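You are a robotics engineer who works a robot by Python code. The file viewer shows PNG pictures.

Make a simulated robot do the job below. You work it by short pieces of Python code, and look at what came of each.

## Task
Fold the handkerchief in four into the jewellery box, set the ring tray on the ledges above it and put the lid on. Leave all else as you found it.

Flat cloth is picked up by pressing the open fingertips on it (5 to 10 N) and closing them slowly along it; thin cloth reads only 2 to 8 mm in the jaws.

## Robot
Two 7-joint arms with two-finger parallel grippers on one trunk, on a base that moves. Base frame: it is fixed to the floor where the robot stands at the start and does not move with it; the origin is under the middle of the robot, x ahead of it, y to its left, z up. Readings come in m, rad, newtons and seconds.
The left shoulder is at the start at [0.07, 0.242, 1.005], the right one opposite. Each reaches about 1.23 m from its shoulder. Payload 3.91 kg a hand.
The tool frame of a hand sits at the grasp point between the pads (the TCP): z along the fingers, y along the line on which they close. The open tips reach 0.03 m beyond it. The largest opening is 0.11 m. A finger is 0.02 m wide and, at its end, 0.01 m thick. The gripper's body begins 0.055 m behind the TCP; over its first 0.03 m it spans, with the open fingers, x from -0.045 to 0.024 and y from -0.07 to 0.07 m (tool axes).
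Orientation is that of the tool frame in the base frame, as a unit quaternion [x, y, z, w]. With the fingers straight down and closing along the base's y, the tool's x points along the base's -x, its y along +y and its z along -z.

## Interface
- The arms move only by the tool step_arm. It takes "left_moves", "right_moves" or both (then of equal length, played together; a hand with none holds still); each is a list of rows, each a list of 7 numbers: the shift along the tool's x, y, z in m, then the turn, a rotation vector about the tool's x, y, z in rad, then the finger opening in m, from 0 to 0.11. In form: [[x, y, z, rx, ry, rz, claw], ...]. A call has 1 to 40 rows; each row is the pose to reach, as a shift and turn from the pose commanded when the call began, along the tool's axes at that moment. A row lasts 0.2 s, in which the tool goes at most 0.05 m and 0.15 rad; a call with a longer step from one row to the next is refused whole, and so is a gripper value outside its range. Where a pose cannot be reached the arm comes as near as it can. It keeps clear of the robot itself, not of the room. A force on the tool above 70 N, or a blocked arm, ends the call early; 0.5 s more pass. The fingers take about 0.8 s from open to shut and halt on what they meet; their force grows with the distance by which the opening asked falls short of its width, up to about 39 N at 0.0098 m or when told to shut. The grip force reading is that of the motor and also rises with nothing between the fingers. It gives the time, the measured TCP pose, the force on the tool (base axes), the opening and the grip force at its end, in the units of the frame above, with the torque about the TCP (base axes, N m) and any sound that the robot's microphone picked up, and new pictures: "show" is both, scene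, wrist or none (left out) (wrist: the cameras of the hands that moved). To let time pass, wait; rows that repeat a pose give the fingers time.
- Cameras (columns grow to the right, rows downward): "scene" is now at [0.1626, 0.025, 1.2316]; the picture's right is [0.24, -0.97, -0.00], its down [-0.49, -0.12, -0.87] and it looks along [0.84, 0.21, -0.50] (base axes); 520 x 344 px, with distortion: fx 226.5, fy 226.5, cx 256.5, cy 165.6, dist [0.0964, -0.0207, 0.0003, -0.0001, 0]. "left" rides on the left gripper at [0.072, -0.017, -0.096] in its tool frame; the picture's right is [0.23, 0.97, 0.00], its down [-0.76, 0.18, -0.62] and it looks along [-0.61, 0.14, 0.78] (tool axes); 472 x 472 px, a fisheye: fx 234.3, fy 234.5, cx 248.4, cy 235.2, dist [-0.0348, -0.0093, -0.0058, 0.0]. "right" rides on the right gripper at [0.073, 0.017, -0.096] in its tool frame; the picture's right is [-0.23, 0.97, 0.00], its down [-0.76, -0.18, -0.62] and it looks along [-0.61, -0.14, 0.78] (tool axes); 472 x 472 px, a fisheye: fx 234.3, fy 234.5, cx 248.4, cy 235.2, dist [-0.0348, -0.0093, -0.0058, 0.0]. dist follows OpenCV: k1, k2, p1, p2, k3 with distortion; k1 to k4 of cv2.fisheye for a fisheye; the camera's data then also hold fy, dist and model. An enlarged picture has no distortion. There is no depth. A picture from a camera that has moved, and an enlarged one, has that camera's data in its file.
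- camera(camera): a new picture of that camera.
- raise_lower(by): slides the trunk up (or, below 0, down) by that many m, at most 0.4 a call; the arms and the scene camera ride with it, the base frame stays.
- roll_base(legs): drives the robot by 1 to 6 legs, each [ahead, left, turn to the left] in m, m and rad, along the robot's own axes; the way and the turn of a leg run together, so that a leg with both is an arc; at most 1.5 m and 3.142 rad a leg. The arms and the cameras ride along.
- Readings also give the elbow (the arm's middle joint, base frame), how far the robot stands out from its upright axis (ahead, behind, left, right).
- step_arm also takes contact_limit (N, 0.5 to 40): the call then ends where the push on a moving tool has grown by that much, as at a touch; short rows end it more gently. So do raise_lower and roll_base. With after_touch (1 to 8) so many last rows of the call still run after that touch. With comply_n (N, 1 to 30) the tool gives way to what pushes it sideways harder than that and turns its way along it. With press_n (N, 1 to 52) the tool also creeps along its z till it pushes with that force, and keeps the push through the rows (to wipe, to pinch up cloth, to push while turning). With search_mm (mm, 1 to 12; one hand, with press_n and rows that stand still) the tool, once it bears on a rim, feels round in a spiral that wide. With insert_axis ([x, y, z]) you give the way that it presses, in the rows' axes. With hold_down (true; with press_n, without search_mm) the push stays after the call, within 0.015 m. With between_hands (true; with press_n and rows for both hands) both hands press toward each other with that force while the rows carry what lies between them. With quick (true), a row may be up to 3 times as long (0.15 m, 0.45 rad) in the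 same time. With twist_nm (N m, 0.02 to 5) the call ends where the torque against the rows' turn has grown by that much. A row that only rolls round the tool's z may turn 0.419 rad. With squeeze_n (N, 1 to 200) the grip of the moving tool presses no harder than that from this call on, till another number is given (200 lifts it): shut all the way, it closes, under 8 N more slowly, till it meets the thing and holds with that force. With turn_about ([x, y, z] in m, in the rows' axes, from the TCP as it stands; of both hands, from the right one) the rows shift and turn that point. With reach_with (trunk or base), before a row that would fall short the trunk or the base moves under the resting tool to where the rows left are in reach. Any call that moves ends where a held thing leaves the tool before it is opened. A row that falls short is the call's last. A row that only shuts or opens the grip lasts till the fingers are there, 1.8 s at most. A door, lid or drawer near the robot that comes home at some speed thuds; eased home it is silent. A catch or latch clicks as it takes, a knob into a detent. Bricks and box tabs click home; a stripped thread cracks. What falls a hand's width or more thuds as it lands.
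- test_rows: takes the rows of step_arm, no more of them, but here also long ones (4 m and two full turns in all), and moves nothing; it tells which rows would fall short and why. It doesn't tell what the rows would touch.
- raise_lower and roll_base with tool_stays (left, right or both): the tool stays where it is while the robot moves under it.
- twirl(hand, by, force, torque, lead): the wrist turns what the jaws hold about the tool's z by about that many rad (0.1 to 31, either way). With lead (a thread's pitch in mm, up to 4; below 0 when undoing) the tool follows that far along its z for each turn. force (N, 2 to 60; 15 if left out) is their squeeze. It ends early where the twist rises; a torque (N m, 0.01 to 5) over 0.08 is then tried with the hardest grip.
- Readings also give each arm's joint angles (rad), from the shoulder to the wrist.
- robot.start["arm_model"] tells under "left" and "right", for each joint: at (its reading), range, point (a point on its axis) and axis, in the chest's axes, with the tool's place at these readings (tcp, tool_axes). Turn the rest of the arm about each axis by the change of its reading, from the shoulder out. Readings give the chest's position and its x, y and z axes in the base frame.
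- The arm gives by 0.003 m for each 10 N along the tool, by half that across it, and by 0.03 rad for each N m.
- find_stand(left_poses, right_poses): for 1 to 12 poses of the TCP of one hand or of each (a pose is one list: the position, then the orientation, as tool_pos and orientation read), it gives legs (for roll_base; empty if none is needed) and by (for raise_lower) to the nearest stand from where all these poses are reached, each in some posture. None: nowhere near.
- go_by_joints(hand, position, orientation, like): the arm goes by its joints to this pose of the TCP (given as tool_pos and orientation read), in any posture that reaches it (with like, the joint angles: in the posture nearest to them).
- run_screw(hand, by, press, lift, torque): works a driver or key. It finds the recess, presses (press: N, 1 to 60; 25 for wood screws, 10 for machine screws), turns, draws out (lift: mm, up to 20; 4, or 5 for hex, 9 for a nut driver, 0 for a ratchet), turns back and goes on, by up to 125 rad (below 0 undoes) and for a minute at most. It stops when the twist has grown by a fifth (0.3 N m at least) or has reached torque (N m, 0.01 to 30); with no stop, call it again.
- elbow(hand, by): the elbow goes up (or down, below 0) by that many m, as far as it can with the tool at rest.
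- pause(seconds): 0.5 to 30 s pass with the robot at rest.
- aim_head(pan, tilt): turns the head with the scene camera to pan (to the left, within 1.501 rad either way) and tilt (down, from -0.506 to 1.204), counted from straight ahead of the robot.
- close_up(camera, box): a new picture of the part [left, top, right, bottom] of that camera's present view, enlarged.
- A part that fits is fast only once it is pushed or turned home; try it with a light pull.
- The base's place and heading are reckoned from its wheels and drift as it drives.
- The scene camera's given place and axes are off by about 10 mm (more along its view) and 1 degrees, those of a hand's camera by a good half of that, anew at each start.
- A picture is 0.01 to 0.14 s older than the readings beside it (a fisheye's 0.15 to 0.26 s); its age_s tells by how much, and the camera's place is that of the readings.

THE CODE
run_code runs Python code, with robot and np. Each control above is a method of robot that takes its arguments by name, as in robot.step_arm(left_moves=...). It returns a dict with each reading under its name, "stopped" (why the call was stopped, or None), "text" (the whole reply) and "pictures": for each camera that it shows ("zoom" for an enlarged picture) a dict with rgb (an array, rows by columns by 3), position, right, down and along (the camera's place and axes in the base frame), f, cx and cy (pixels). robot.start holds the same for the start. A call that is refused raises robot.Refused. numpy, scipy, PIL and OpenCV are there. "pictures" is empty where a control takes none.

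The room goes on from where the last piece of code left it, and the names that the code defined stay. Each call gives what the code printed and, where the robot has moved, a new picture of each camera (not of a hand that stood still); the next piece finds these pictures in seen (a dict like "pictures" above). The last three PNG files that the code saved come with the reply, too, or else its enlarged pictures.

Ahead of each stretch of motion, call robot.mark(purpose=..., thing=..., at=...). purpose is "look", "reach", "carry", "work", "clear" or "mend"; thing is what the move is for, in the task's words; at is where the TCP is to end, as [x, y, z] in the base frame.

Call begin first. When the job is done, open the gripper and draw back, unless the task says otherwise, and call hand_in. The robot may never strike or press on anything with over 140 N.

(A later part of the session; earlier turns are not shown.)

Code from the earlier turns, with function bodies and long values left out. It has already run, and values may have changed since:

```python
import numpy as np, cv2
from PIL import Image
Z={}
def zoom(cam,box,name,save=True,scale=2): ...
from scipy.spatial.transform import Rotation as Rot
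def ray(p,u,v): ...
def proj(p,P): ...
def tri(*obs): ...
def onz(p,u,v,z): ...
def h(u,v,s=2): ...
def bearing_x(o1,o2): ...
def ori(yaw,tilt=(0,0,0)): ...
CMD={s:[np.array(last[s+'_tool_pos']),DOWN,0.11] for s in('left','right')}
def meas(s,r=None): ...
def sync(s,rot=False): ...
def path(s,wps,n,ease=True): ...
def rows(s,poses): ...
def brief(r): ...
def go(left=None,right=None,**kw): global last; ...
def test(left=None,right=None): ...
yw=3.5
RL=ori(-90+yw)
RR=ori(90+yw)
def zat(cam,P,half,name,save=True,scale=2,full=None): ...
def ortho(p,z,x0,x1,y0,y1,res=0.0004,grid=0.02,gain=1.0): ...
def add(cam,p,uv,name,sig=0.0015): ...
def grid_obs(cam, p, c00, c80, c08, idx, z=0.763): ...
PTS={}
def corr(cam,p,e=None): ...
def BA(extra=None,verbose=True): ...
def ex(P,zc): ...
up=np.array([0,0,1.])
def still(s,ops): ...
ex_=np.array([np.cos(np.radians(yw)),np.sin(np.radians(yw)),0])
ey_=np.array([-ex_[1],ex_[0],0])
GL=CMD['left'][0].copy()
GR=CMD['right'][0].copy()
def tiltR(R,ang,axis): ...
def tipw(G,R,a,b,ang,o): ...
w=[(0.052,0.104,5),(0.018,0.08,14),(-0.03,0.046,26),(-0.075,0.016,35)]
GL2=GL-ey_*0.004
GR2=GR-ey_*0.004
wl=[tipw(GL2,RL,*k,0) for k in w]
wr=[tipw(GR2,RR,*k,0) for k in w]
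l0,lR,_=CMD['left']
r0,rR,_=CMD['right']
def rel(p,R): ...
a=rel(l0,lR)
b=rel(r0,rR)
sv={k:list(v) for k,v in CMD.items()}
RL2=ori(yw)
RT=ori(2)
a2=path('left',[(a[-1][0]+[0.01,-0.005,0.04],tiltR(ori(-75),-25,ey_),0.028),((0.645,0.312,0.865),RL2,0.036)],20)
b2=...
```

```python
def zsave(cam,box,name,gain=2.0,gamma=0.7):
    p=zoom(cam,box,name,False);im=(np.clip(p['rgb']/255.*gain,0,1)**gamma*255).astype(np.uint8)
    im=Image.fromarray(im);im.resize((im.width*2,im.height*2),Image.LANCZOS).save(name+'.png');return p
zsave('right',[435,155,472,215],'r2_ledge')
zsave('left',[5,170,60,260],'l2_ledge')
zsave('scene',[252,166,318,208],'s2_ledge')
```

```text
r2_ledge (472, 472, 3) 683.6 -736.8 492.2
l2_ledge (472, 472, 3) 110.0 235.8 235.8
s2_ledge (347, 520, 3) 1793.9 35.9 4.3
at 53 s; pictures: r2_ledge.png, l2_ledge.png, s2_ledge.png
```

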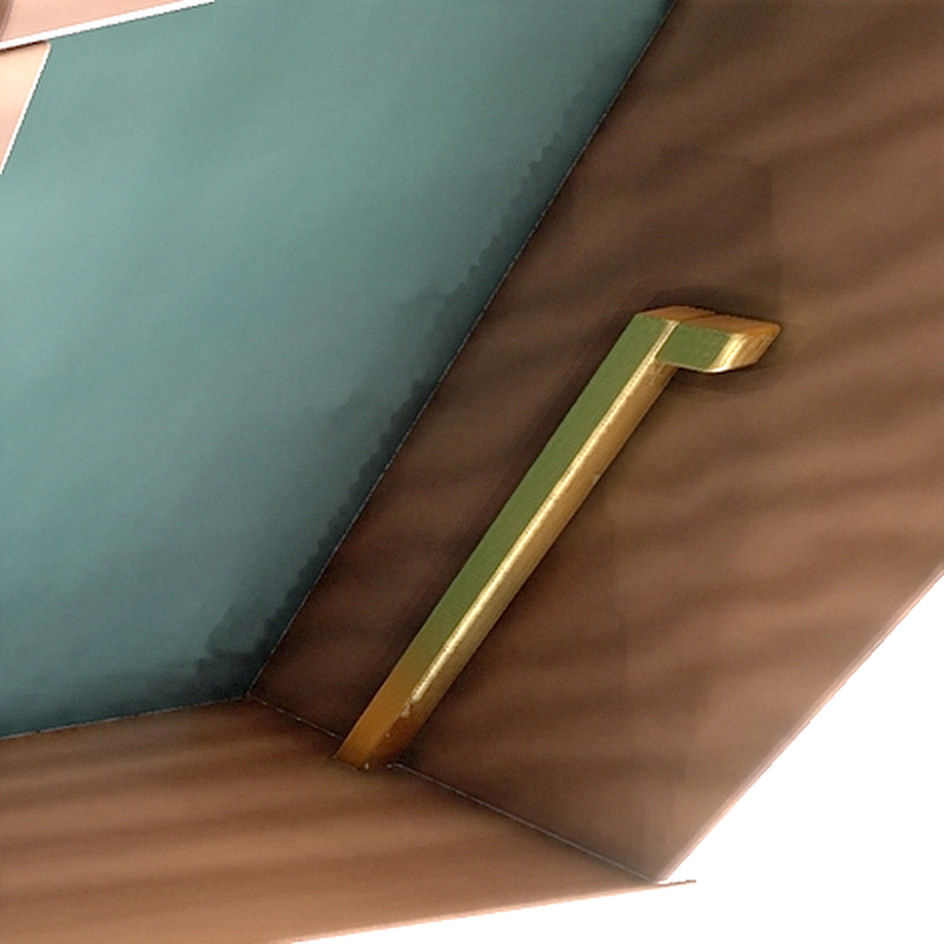

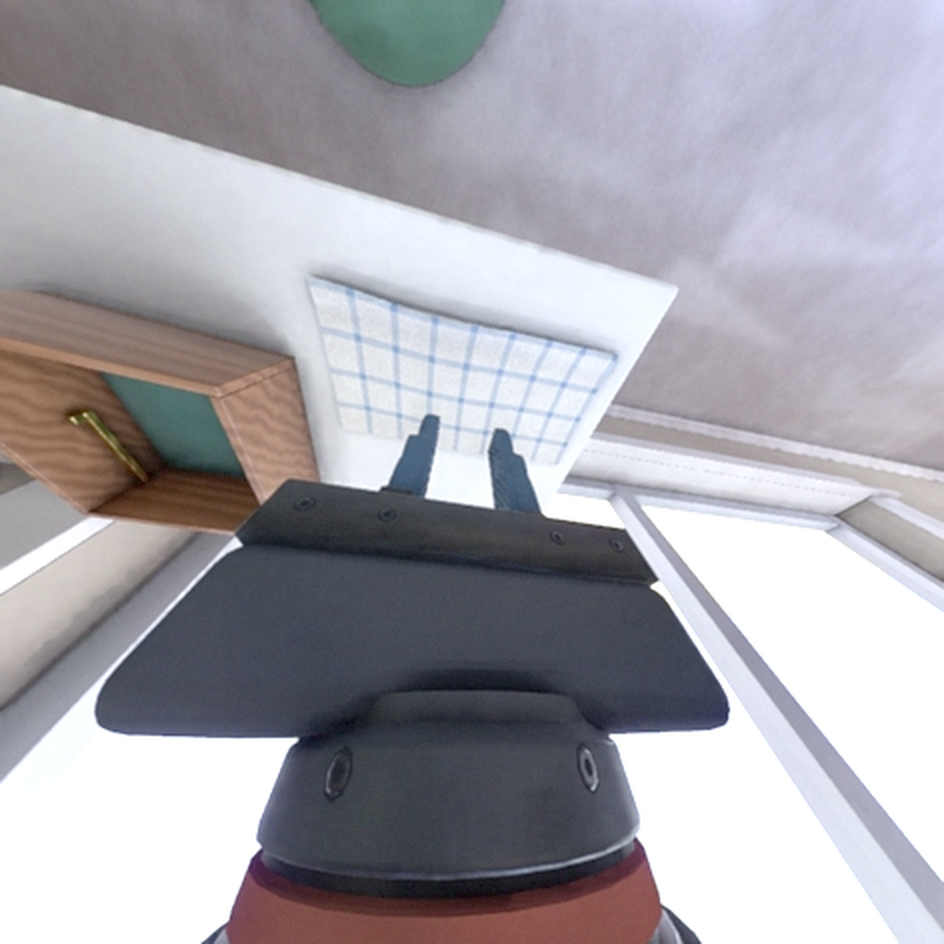

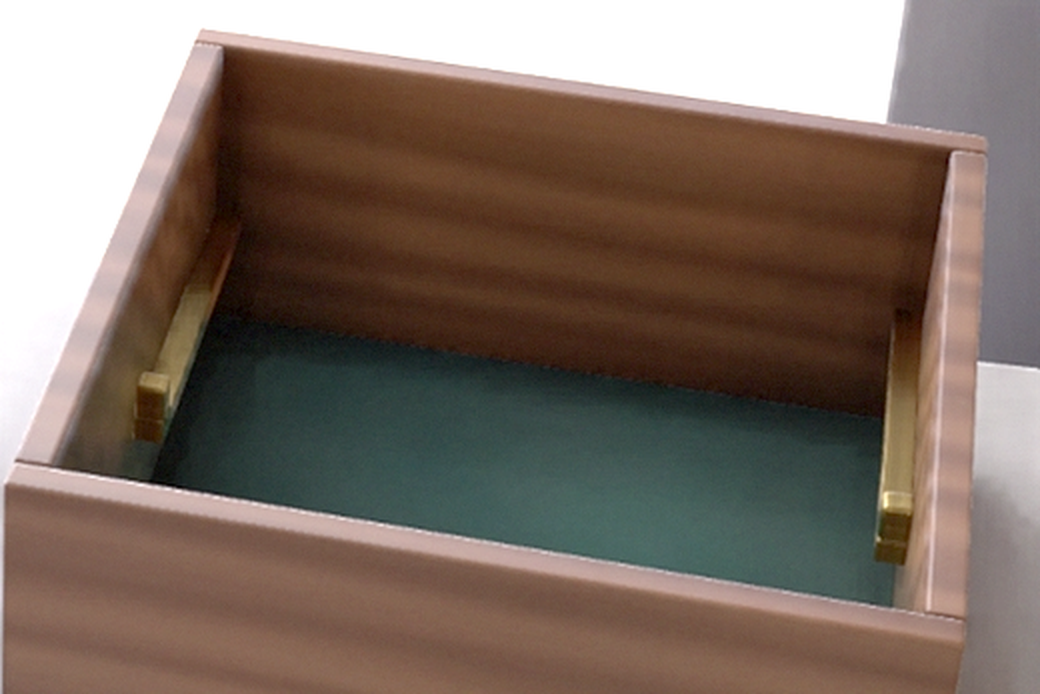

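```python
for n,uv in dict(bNRb=(373,586),bNRt=(500,591),bFRb=(315,855),bFLt=(708,869),bNRi=(512,613)).items(): add('right',Z['r2_box'],h(*uv),n,0.0025)
for n,uv in dict(tNL=(593,145),tNR=(203,253),tFL=(527,862),post=(416,630),lNL=(84,427)).items(): add('right',Z['r2_tray'],h(*uv),n,0.0015)
for n,uv in dict(bFLt=(696,881),bFLi=(657,879),floorFL=(247,696),stopLbot=(636,315),stopLtopw=(781,324),ledgeLFi=(362,768)).items(): add('right',Z['r2_ledge'],h(*uv),n,0.0012)
for n,uv in dict(bFLt=(201,29),bFLi=(223,45),bFRi=(952,150),bFRt=(988,136),bNRi=(928,611),bNLi=(52,468),floorFL=(215,311),stopLbot=(160,441),stopLtopw=(137,385),ledgeLFi=(241,225)).items(): add('scene',Z['s2_ledge'],h(*uv),n,0.001)
for n,uv in dict(bNLi=(838,548),bFLi=(388,651)).items(): add('right',Z['r1_box'],h(*uv),n,0.004)
for n,uv in dict(bNLt=(220,386),bNLb=(294,358)).items(): add('left',Z['l2_ledge'],h(*uv),n,0.005)
s=BA(ex)
def onplane(cam,p,uv,ax,val):
    o,d=ray(corr(cam,p),*uv);return o+d*(val-o[ax])/d[ax]
for n,uv in dict(stop_far_top=(722,371),stop_far_bot=(658,362),stop_near_top=(737,335),ledge_far=(362,768)).items(): print(n,onplane('right',Z['r2_ledge'],h(*uv),1,PTS['stopLbot'][1]))
```

```text
{'scene': array([-0.0054,  0.003 ,  0.0149, -0.0027,  0.004 , -0.0223]), 'left': array([ 0.0037,  0.0042, -0.0048, -0.0068,  0.0015,  0.0113]), 'right': array([-0.0039,  0.0048, -0.0003,  0.0053,  0.0011,  0.0057])} [0.0098 0.0007 0.0303 0.7585] cost 49.064266734533916 482
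[('right', 'tNL', np.float64(2.3)), ('right', 'tNR', np.float64(3.4)), ('right', 'lNL', np.float64(2.3)), ('right', 'bFLt', np.float64(2.9)), ('right', 'bFLt', np.float64(6.7)), ('scene', 'ledgeLFi', np.float64(3.4)), ('left', 'bNLb', np.float64(3.0))]
bFLi [0.8103 0.1606 0.8332]
bFLt [0.8148 0.1669 0.8344]
bFRb [0.8188 0.0036 0.7585]
bFRt [0.8183 0.0027 0.8343]
bNLb [0.6535 0.1642 0.7579]
bNLi [0.6619 0.1583 0.8323]
bNLt [0.6544 0.1653 0.8341]
bNRb [0.6566 0.0007 0.7578]
bNRi [0.6638 0.0066 0.8331]
bNRt [ 0.6565 -0.0007  0.834 ]
floorFL [0.8094 0.1589 0.7665]
g41 [0.6729 0.4056 0.7586]
g42 [0.6751 0.3757 0.7588]
g43 [0.6779 0.3452 0.7582]
g44 [0.6812 0.3153 0.7583]
g45 [0.6838 0.285  0.7586]
g46 [0.685  0.2548 0.7586]
g47 [0.6854 0.2243 0.7585]
knob [ 0.7393 -0.22    0.7932]
lFL [ 0.8165 -0.1317  0.7696]
lFR [ 0.8279 -0.2946  0.7701]
lNL [ 0.6523 -0.1464  0.7692]
lNR [ 0.6681 -0.3083  0.7714]
ledgeLFi [0.8098 0.1545 0.7931]
post [ 0.7007 -0.0828  0.7875]
stopLbot [0.731  0.1534 0.7889]
stopLtopw [0.7305 0.1583 0.8016]
tFL [ 0.7724 -0.0458  0.7728]
tFR [ 0.7747 -0.1148  0.7743]
tNL [ 0.6264 -0.051   0.7723]
tNR [ 0.6282 -0.1208  0.7739]
stop_far_top [0.7359 0.1534 0.8024]
stop_far_bot [0.7364 0.1534 0.7949]
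stop_near_top [0.731  0.1534 0.8012]
ledge_far [0.8093 0.1534 0.7943]
at 53 s; pictures: none, as the robot has not moved
```

```python
RL2=ori(5)
P2=np.array([0.650,0.311,0.791])
robot.mark(purpose='reach',thing='handkerchief',at=P2.tolist())
r=go(path('left',[(P2+up*0.005,RL2,0.04)],6))
robot.mark(purpose='work',thing='handkerchief',at=P2.tolist())
ops=[0.04]*4+[0.035,0.03,0.025,0.02,0.015,0.01,0.005,0]
r=go(still('left',ops),press_n=7,show='both')
zoom('left',[150,110,350,290],'a');zoom('scene',[145,175,255,240],'c')
```

```text
t 54.7 stopped None
left [0.6527 0.3107 0.7961] err [ 0.0027 -0.0003  0.0001] rot [-0.0039 -0.0022  0.0028] F [-0.1, 0.0, -0.2] open 0.0393 gf 0.0 q [1.344, 1.1, -1.319, 2.112, 1.499, -1.658, 1.086]
right [ 0.6907 -0.1694  0.9196] err [ 0.0001  0.0002 -0.0001] rot [0.002  0.002  0.0031] F [-1.5, 0.2, 0.8] open 0.0341 gf 0.1 q [1.545, 0.81, -1.311, 2.0, 1.649, -1.792, 1.159]
t 63.3 stopped None
left [0.6535 0.3105 0.7913] err [0. 0. 0.] rot [-0.0058 -0.0043  0.0028] F [-0.5, -1.0, 6.5] open 0.0073 gf 10.0 q [1.332, 1.098, -1.318, 2.11, 1.491, -1.651, 1.082]
right [ 0.6906 -0.1699  0.9196] err [ 0.     -0.0003 -0.0001] rot [0.002  0.002  0.0031] F [0.0, -0.8, -0.2] open 0.0341 gf 0.1 q [1.545, 0.81, -1.311, 1.998, 1.649, -1.792, 1.157]
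a (472, 472, 3) 451.1 231.3 325.8
c (347, 520, 3) 1094.6 527.2 -26.7
at 63 s; pictures: scene, left, a.png, c.png
```

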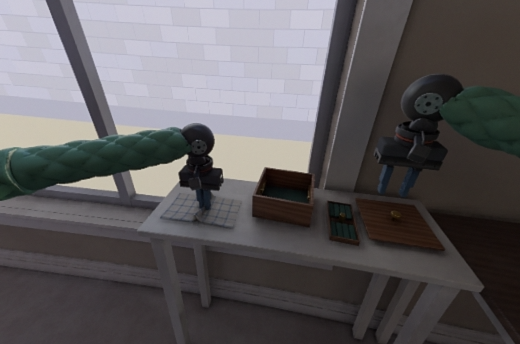

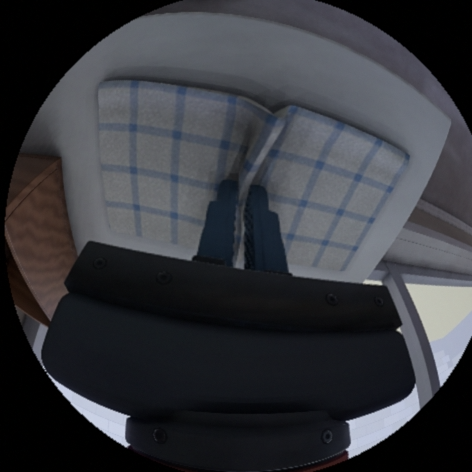

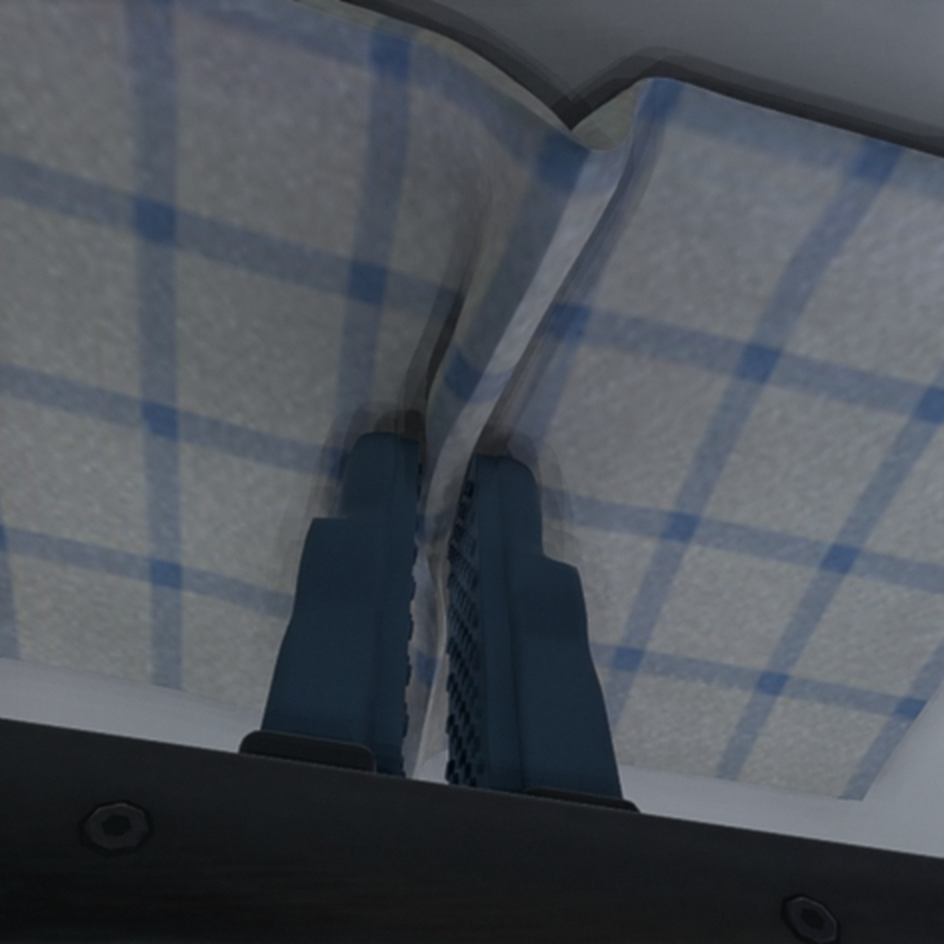

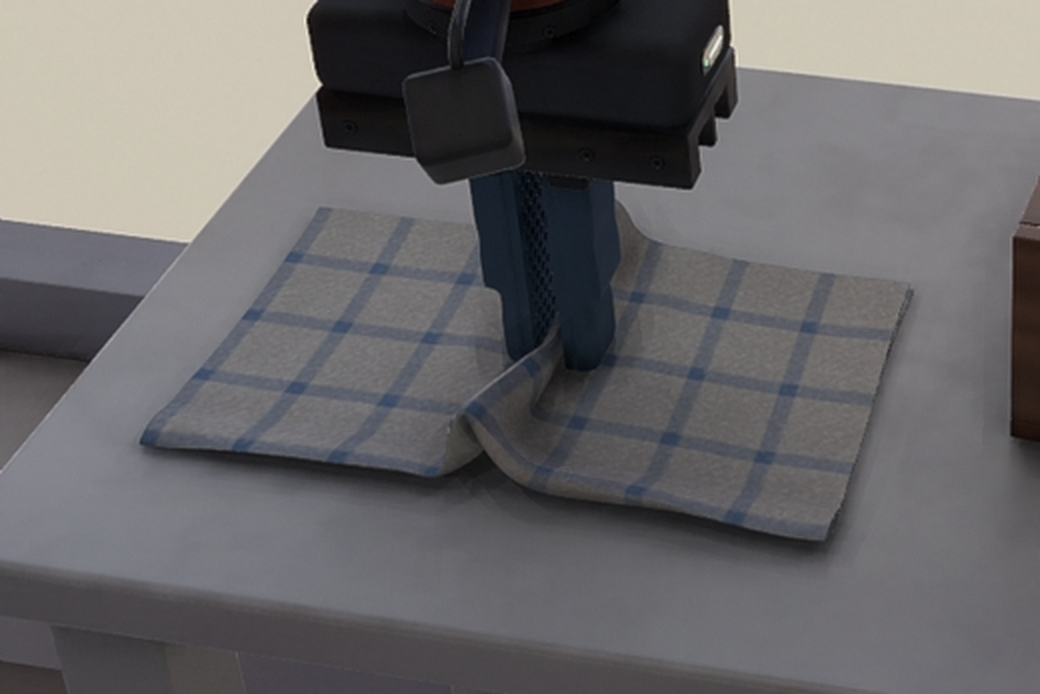

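```python
G2=CMD['left'][0].copy()
robot.mark(purpose='carry',thing='handkerchief',at=[0.67,0.285,0.965])
r=go(still('left',[0])+path('left',[(G2+up*0.09,RL2,0),((0.67,0.285,0.965),ori(4),0)],16),show='both')
zoom('left',[150,70,350,270],'a');zoom('scene',[150,110,290,215],'c');zsave('right',[400,120,472,300],'b',1.3)
```

```text
t 67.2 stopped None
left [0.6703 0.2864 0.9621] err [ 0.0003  0.0014 -0.0029] rot [-0.0001  0.004   0.0042] F [-0.6, -0.8, -0.5] open 0.0022 gf 38.8 q [1.59, 1.012, -1.285, 2.035, 1.712, -1.833, 1.114]
right [ 0.6909 -0.1699  0.9194] err [ 0.0003 -0.0003 -0.0003] rot [0.002  0.002  0.0031] F [-1.1, 0.1, 0.0] open 0.0341 gf 0.1 q [1.534, 0.81, -1.304, 2.002, 1.642, -1.794, 1.159]
a (472, 472, 3) 399.2 231.2 399.0
c (347, 520, 3) 753.1 377.9 183.3
b (472, 472, 3) 179.1 87.6 384.0
at 68 s; pictures: scene, left, a.png, c.png, b.png
```

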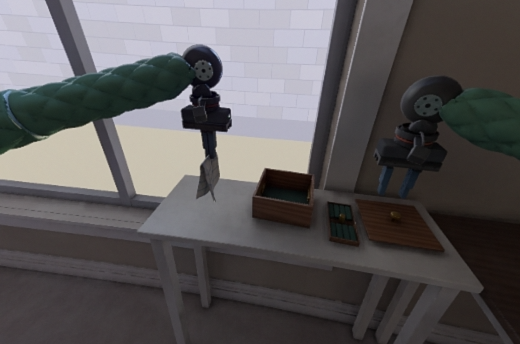

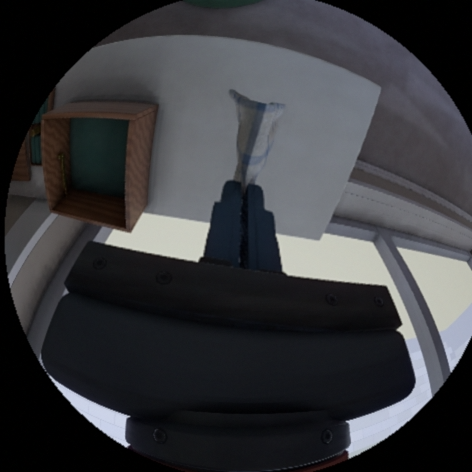

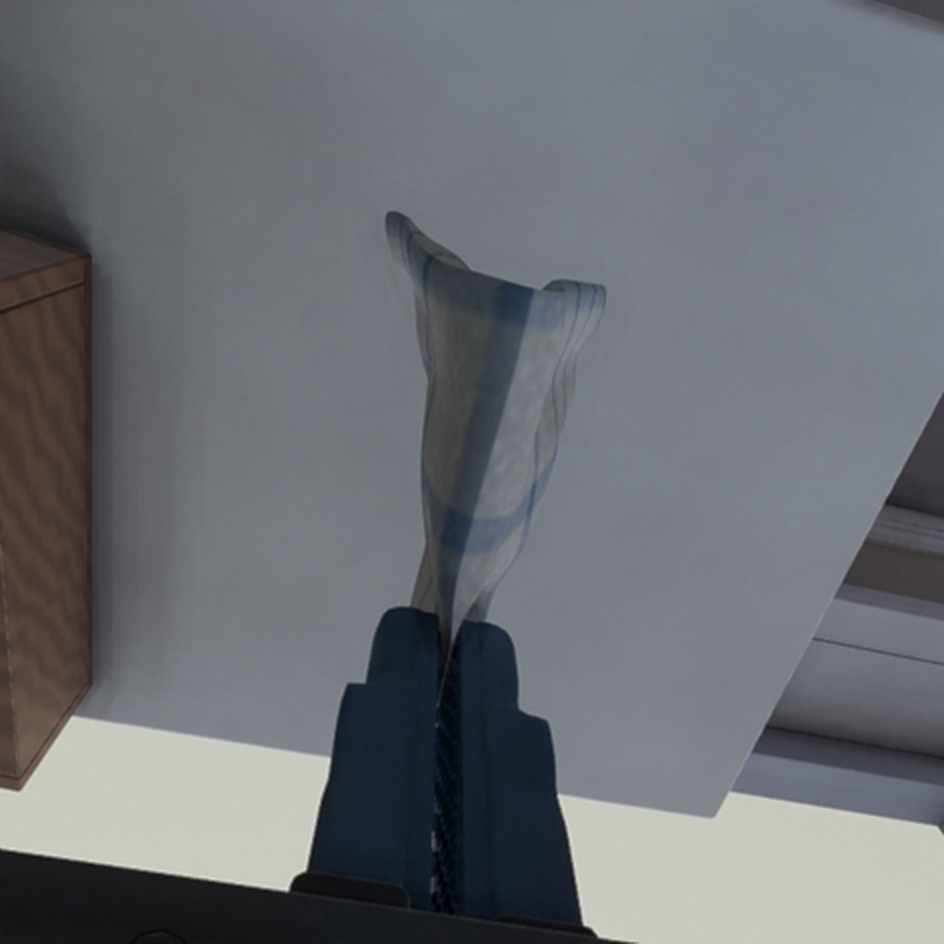

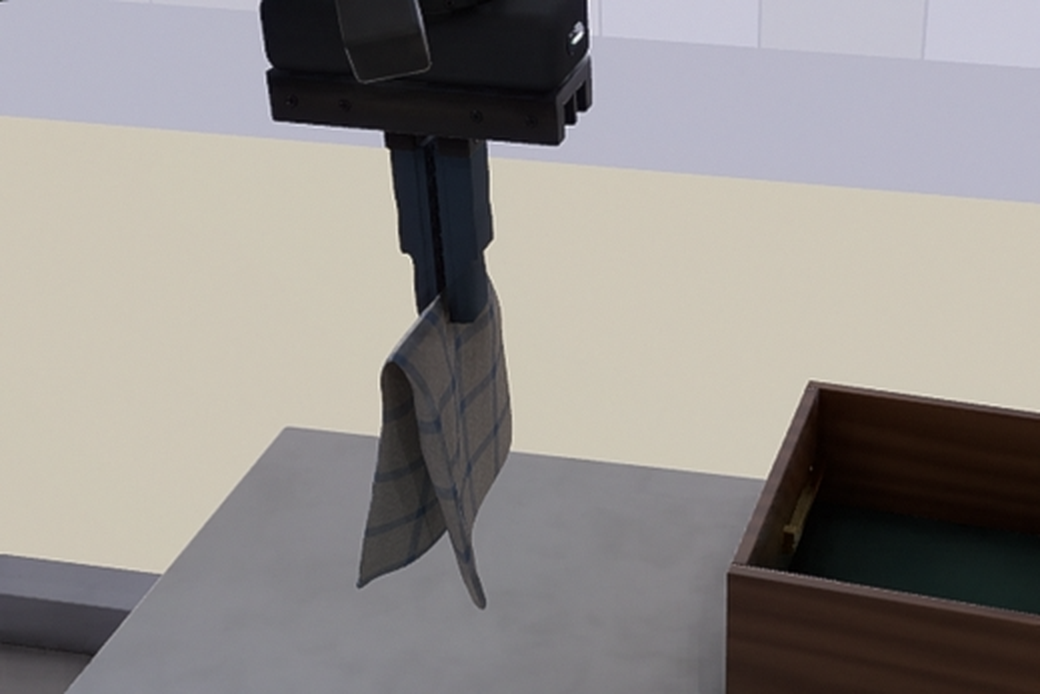

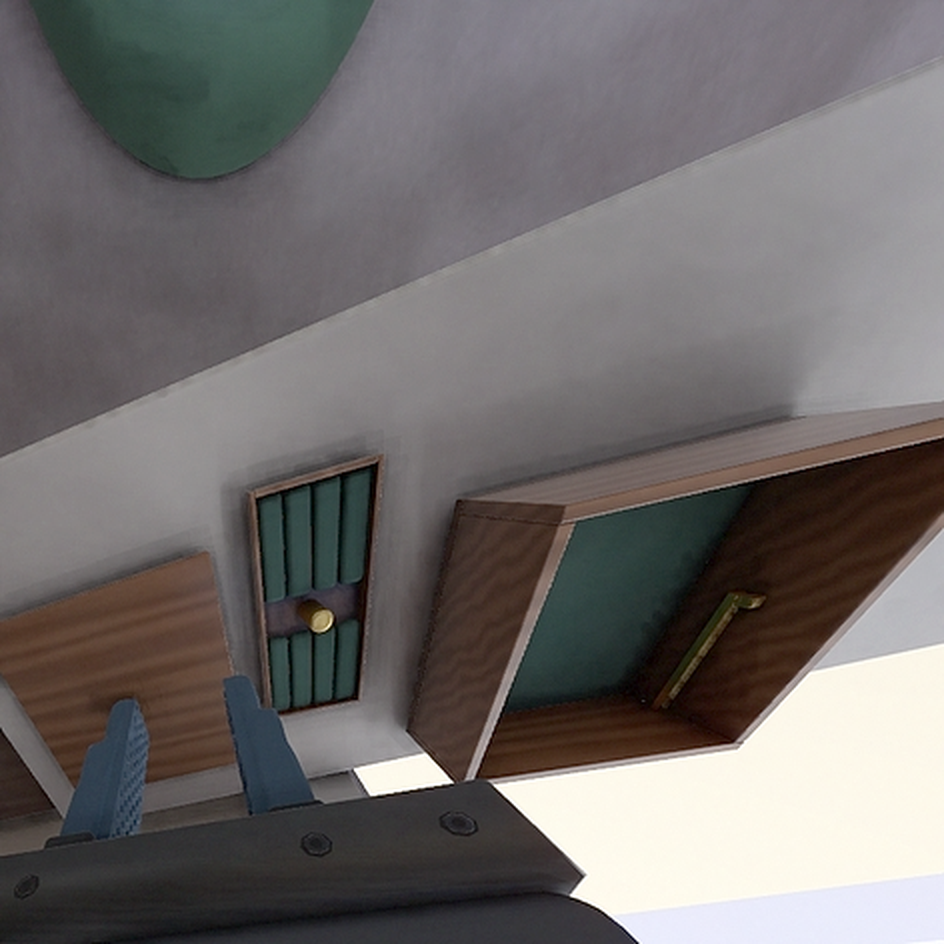

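```python
sync('left')
def tipb(x,y,z,ang,o=0,yaw=0.5):
    R2=tiltR(ori(yaw),ang,(1,0,0));return (np.array([x,y,z])-R2.apply([0,0,0.03]),R2,o)
w=[tipb(0.732,0.225,0.905,8,yaw=1.5),tipb(0.740,0.17,0.885,16),tipb(0.740,0.112,0.855,20)]
print(w[-1][1].apply([0,0,1]),w[-1][0])
pl=path('left',w,18)
test(pl+[tipb(0.740,0.043,0.786,10)])
robot.mark(purpose='carry',thing='handkerchief',at=w[-1][0].tolist())
r=go(pl,show='both')
zoom('left',[140,70,380,270],'a');zoom('scene',[220,135,330,230],'c');zsave('right',[410,110,472,250],'b',1.3)
```

```text
[-0.      0.342  -0.9397] [0.74   0.1017 0.8832]
every row is in reach
t 72.4 stopped None
left [0.7375 0.1025 0.8832] err [-0.0025  0.0008  0.    ] rot [0.0026 0.0013 0.0016] F [0.2, 0.3, -0.2] open 0.0022 gf 39.4 q [1.845, 0.553, -1.789, 1.834, 1.656, -1.773, 1.25]
right [ 0.6902 -0.1708  0.9207] err [-0.0004 -0.0012  0.001 ] rot [0.004  0.0021 0.0031] F [0.4, 0.5, 0.4] open 0.0341 gf 0.1 q [1.536, 0.81, -1.302, 2.004, 1.646, -1.796, 1.161]
a (472, 472, 3) 312.8 204.6 376.7
c (347, 520, 3) 831.9 193.1 112.2
b (472, 472, 3) 209.9 21.7 449.9
at 72 s; pictures: scene, left, a.png, c.png, b.png
```

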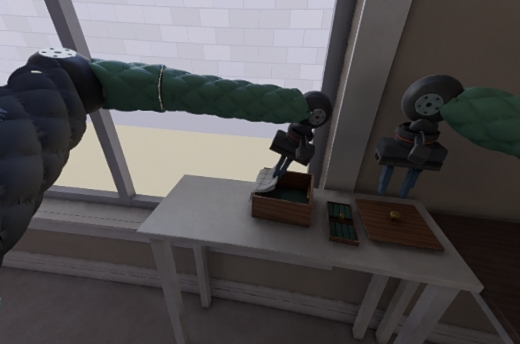

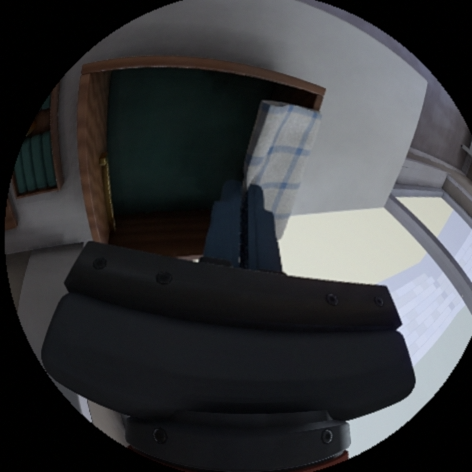

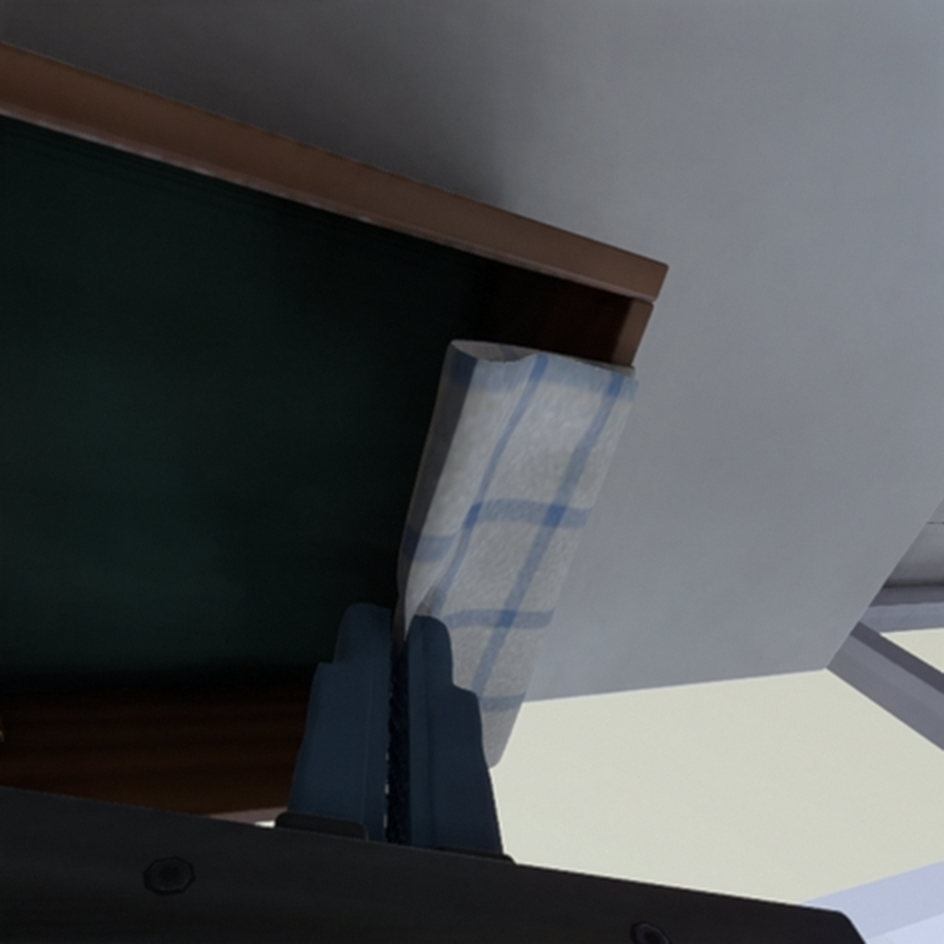

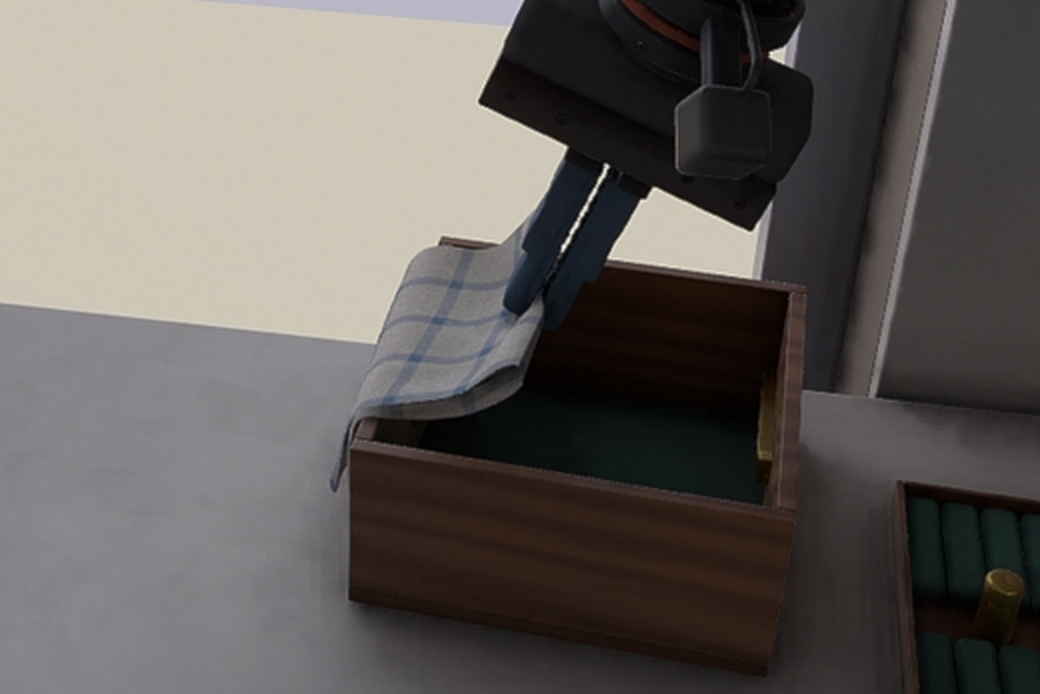

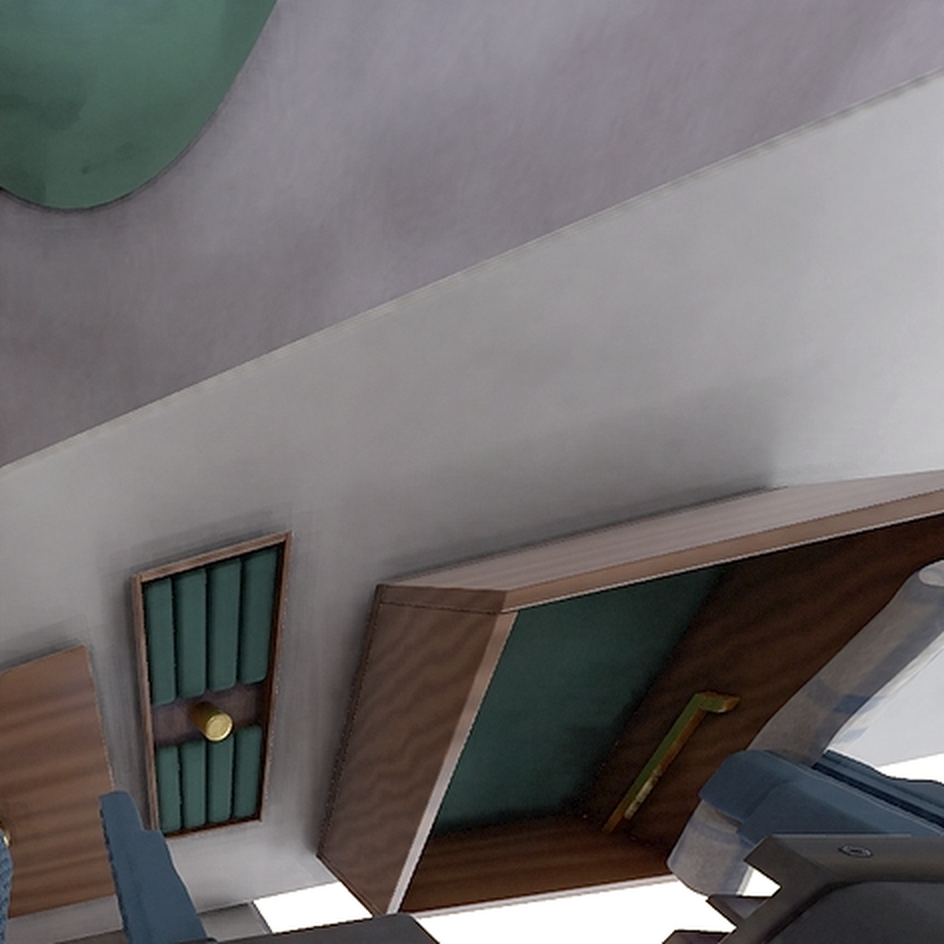

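```python
sync('left')
w=[tipb(0.7395,0.082,0.818,18),tipb(0.7395,0.060,0.795,14),tipb(0.7395,0.043,0.785,10)]
robot.mark(purpose='carry',thing='handkerchief',at=w[-1][0].tolist())
r=go(path('left',w,12),show='both')
zsave('left',[140,70,400,290],'a',1.3);zsave('scene',[240,150,330,230],'c',1.3);zsave('right',[410,110,472,250],'b',1.3)
```

```text
t 75.1 stopped None
left [0.7402 0.0384 0.8139] err [ 0.0007  0.0006 -0.0006] rot [-0.0003  0.0046  0.0017] F [-0.7, 0.5, 0.1] open 0.0022 gf 39.1 q [1.728, 0.503, -1.754, 1.808, 1.627, -1.6, 1.3]
right [ 0.6902 -0.171   0.9206] err [-0.0004 -0.0014  0.0009] rot [0.004  0.0021 0.0031] F [0.0, -0.3, 0.0] open 0.0341 gf 0.1 q [1.538, 0.81, -1.3, 2.004, 1.648, -1.798, 1.161]
a (472, 472, 3) 273.3 178.7 356.0
c (347, 520, 3) 987.6 137.2 68.0
b (472, 472, 3) 209.9 21.7 449.9
at 75 s; pictures: scene, left, a.png, c.png, b.png
```

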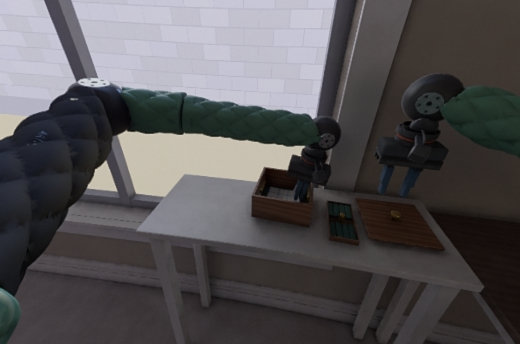

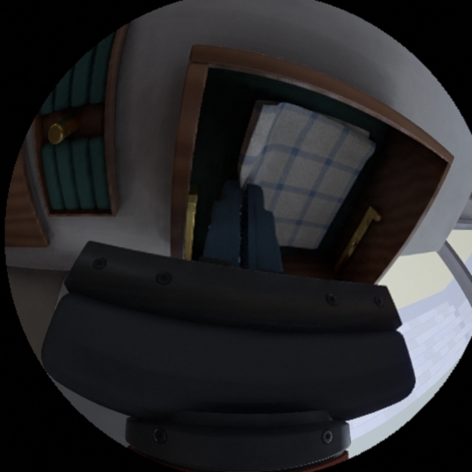

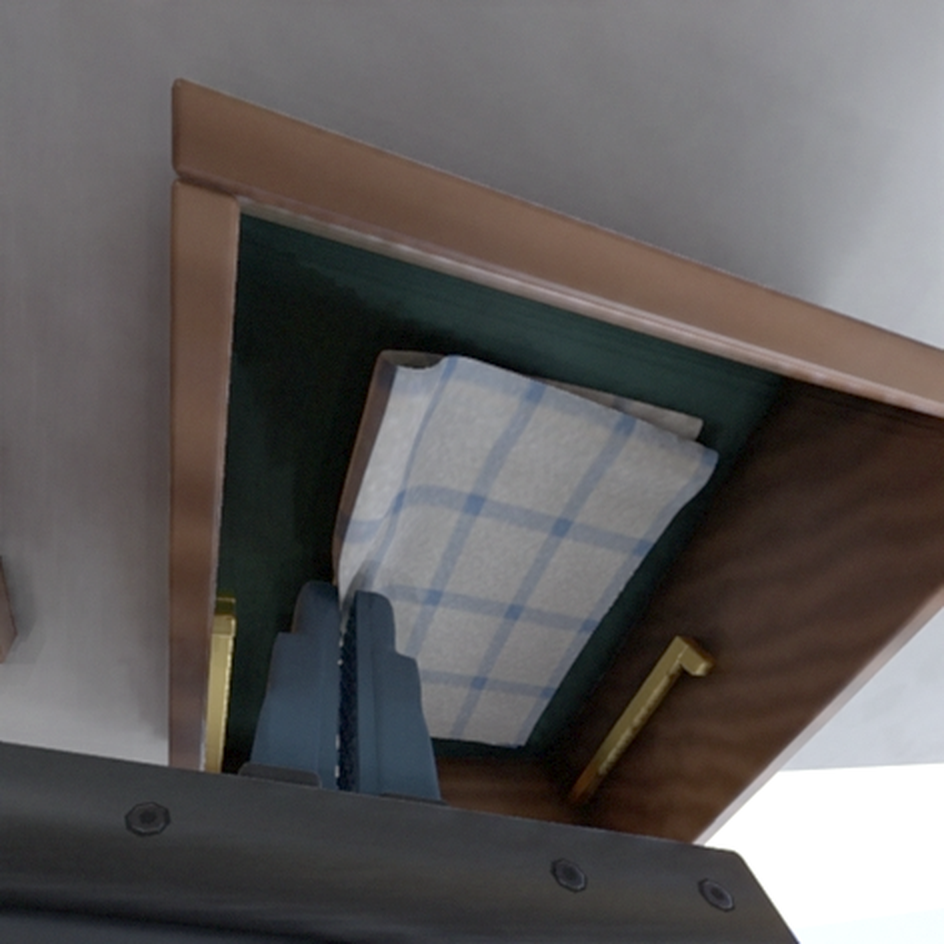

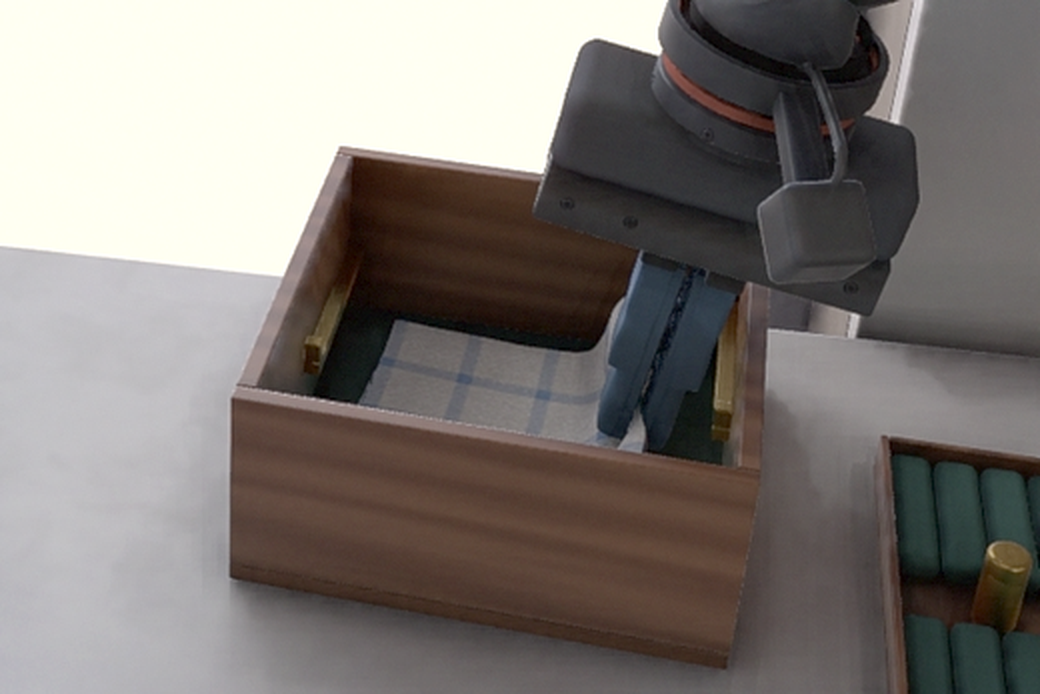

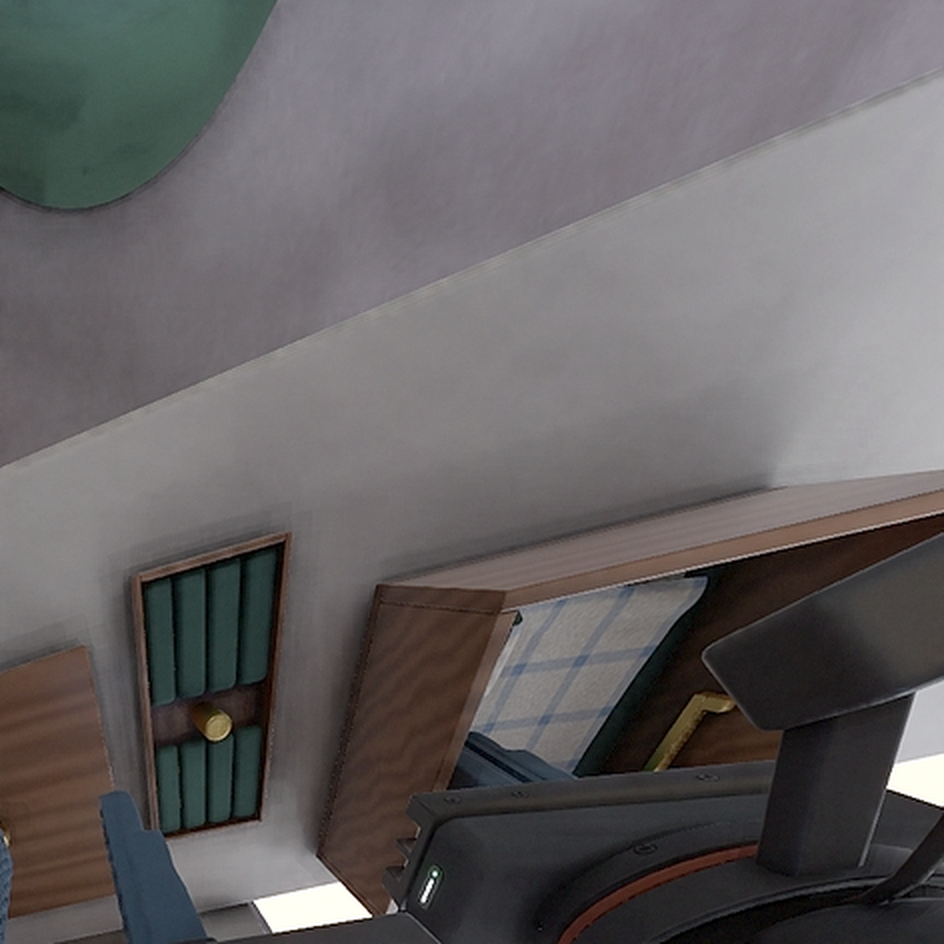

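```python
sync('left')
a=[tipb(0.7400,0.0425,0.782,9),tipb(0.7400,0.0415,0.780,7),tipb(0.7400,0.041,0.780,6,0.007),tipb(0.7400,0.041,0.7805,6,0.011),tipb(0.7400,0.0405,0.782,5.5,0.011),tipb(0.7400,0.039,0.787,4.5,0.011),tipb(0.740,0.037,0.794,3,0.011),tipb(0.740,0.035,0.803,2,0.011),tipb(0.740,0.035,0.817,1,0.011)]
sv=list(CMD['left']);CMD['left']=list(a[-1])
a2=path('left',[tipb(0.735,0.06,0.865,0,0.02),((0.69,0.28,0.93),ori(0),0.06)],13)
CMD['left']=sv
robot.mark(purpose='clear',thing='handkerchief',at=[0.69,0.28,0.93])
r=go(a+a2,show='both')
zsave('left',[30,100,180,250],'a',1.3);zsave('scene',[245,160,325,228],'c',1.3);zsave('right',[410,110,472,250],'b',1.3)
```

```text
t 85.7 stopped None
left [0.6903 0.2771 0.9301] err [ 0.0003 -0.0029  0.0001] rot [0.002 0.002 0.   ] F [-0.4, 0.6, 0.1] open 0.0597 gf 0.1 q [1.819, 0.997, -1.634, 2.004, 1.747, -1.648, 1.009]
right [ 0.6901 -0.1692  0.9209] err [-0.0005  0.0004  0.0012] rot [0.002  0.002  0.0031] F [-0.1, -0.2, 0.9] open 0.0341 gf 0.0 q [1.534, 0.81, -1.304, 2.002, 1.642, -1.794, 1.159]
a (472, 472, 3) 210.2 450.6 450.6
c (347, 520, 3) 1163.5 115.0 28.5
b (472, 472, 3) 209.9 21.7 449.9
at 86 s; pictures: scene, left, a.png, c.png, b.png
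```

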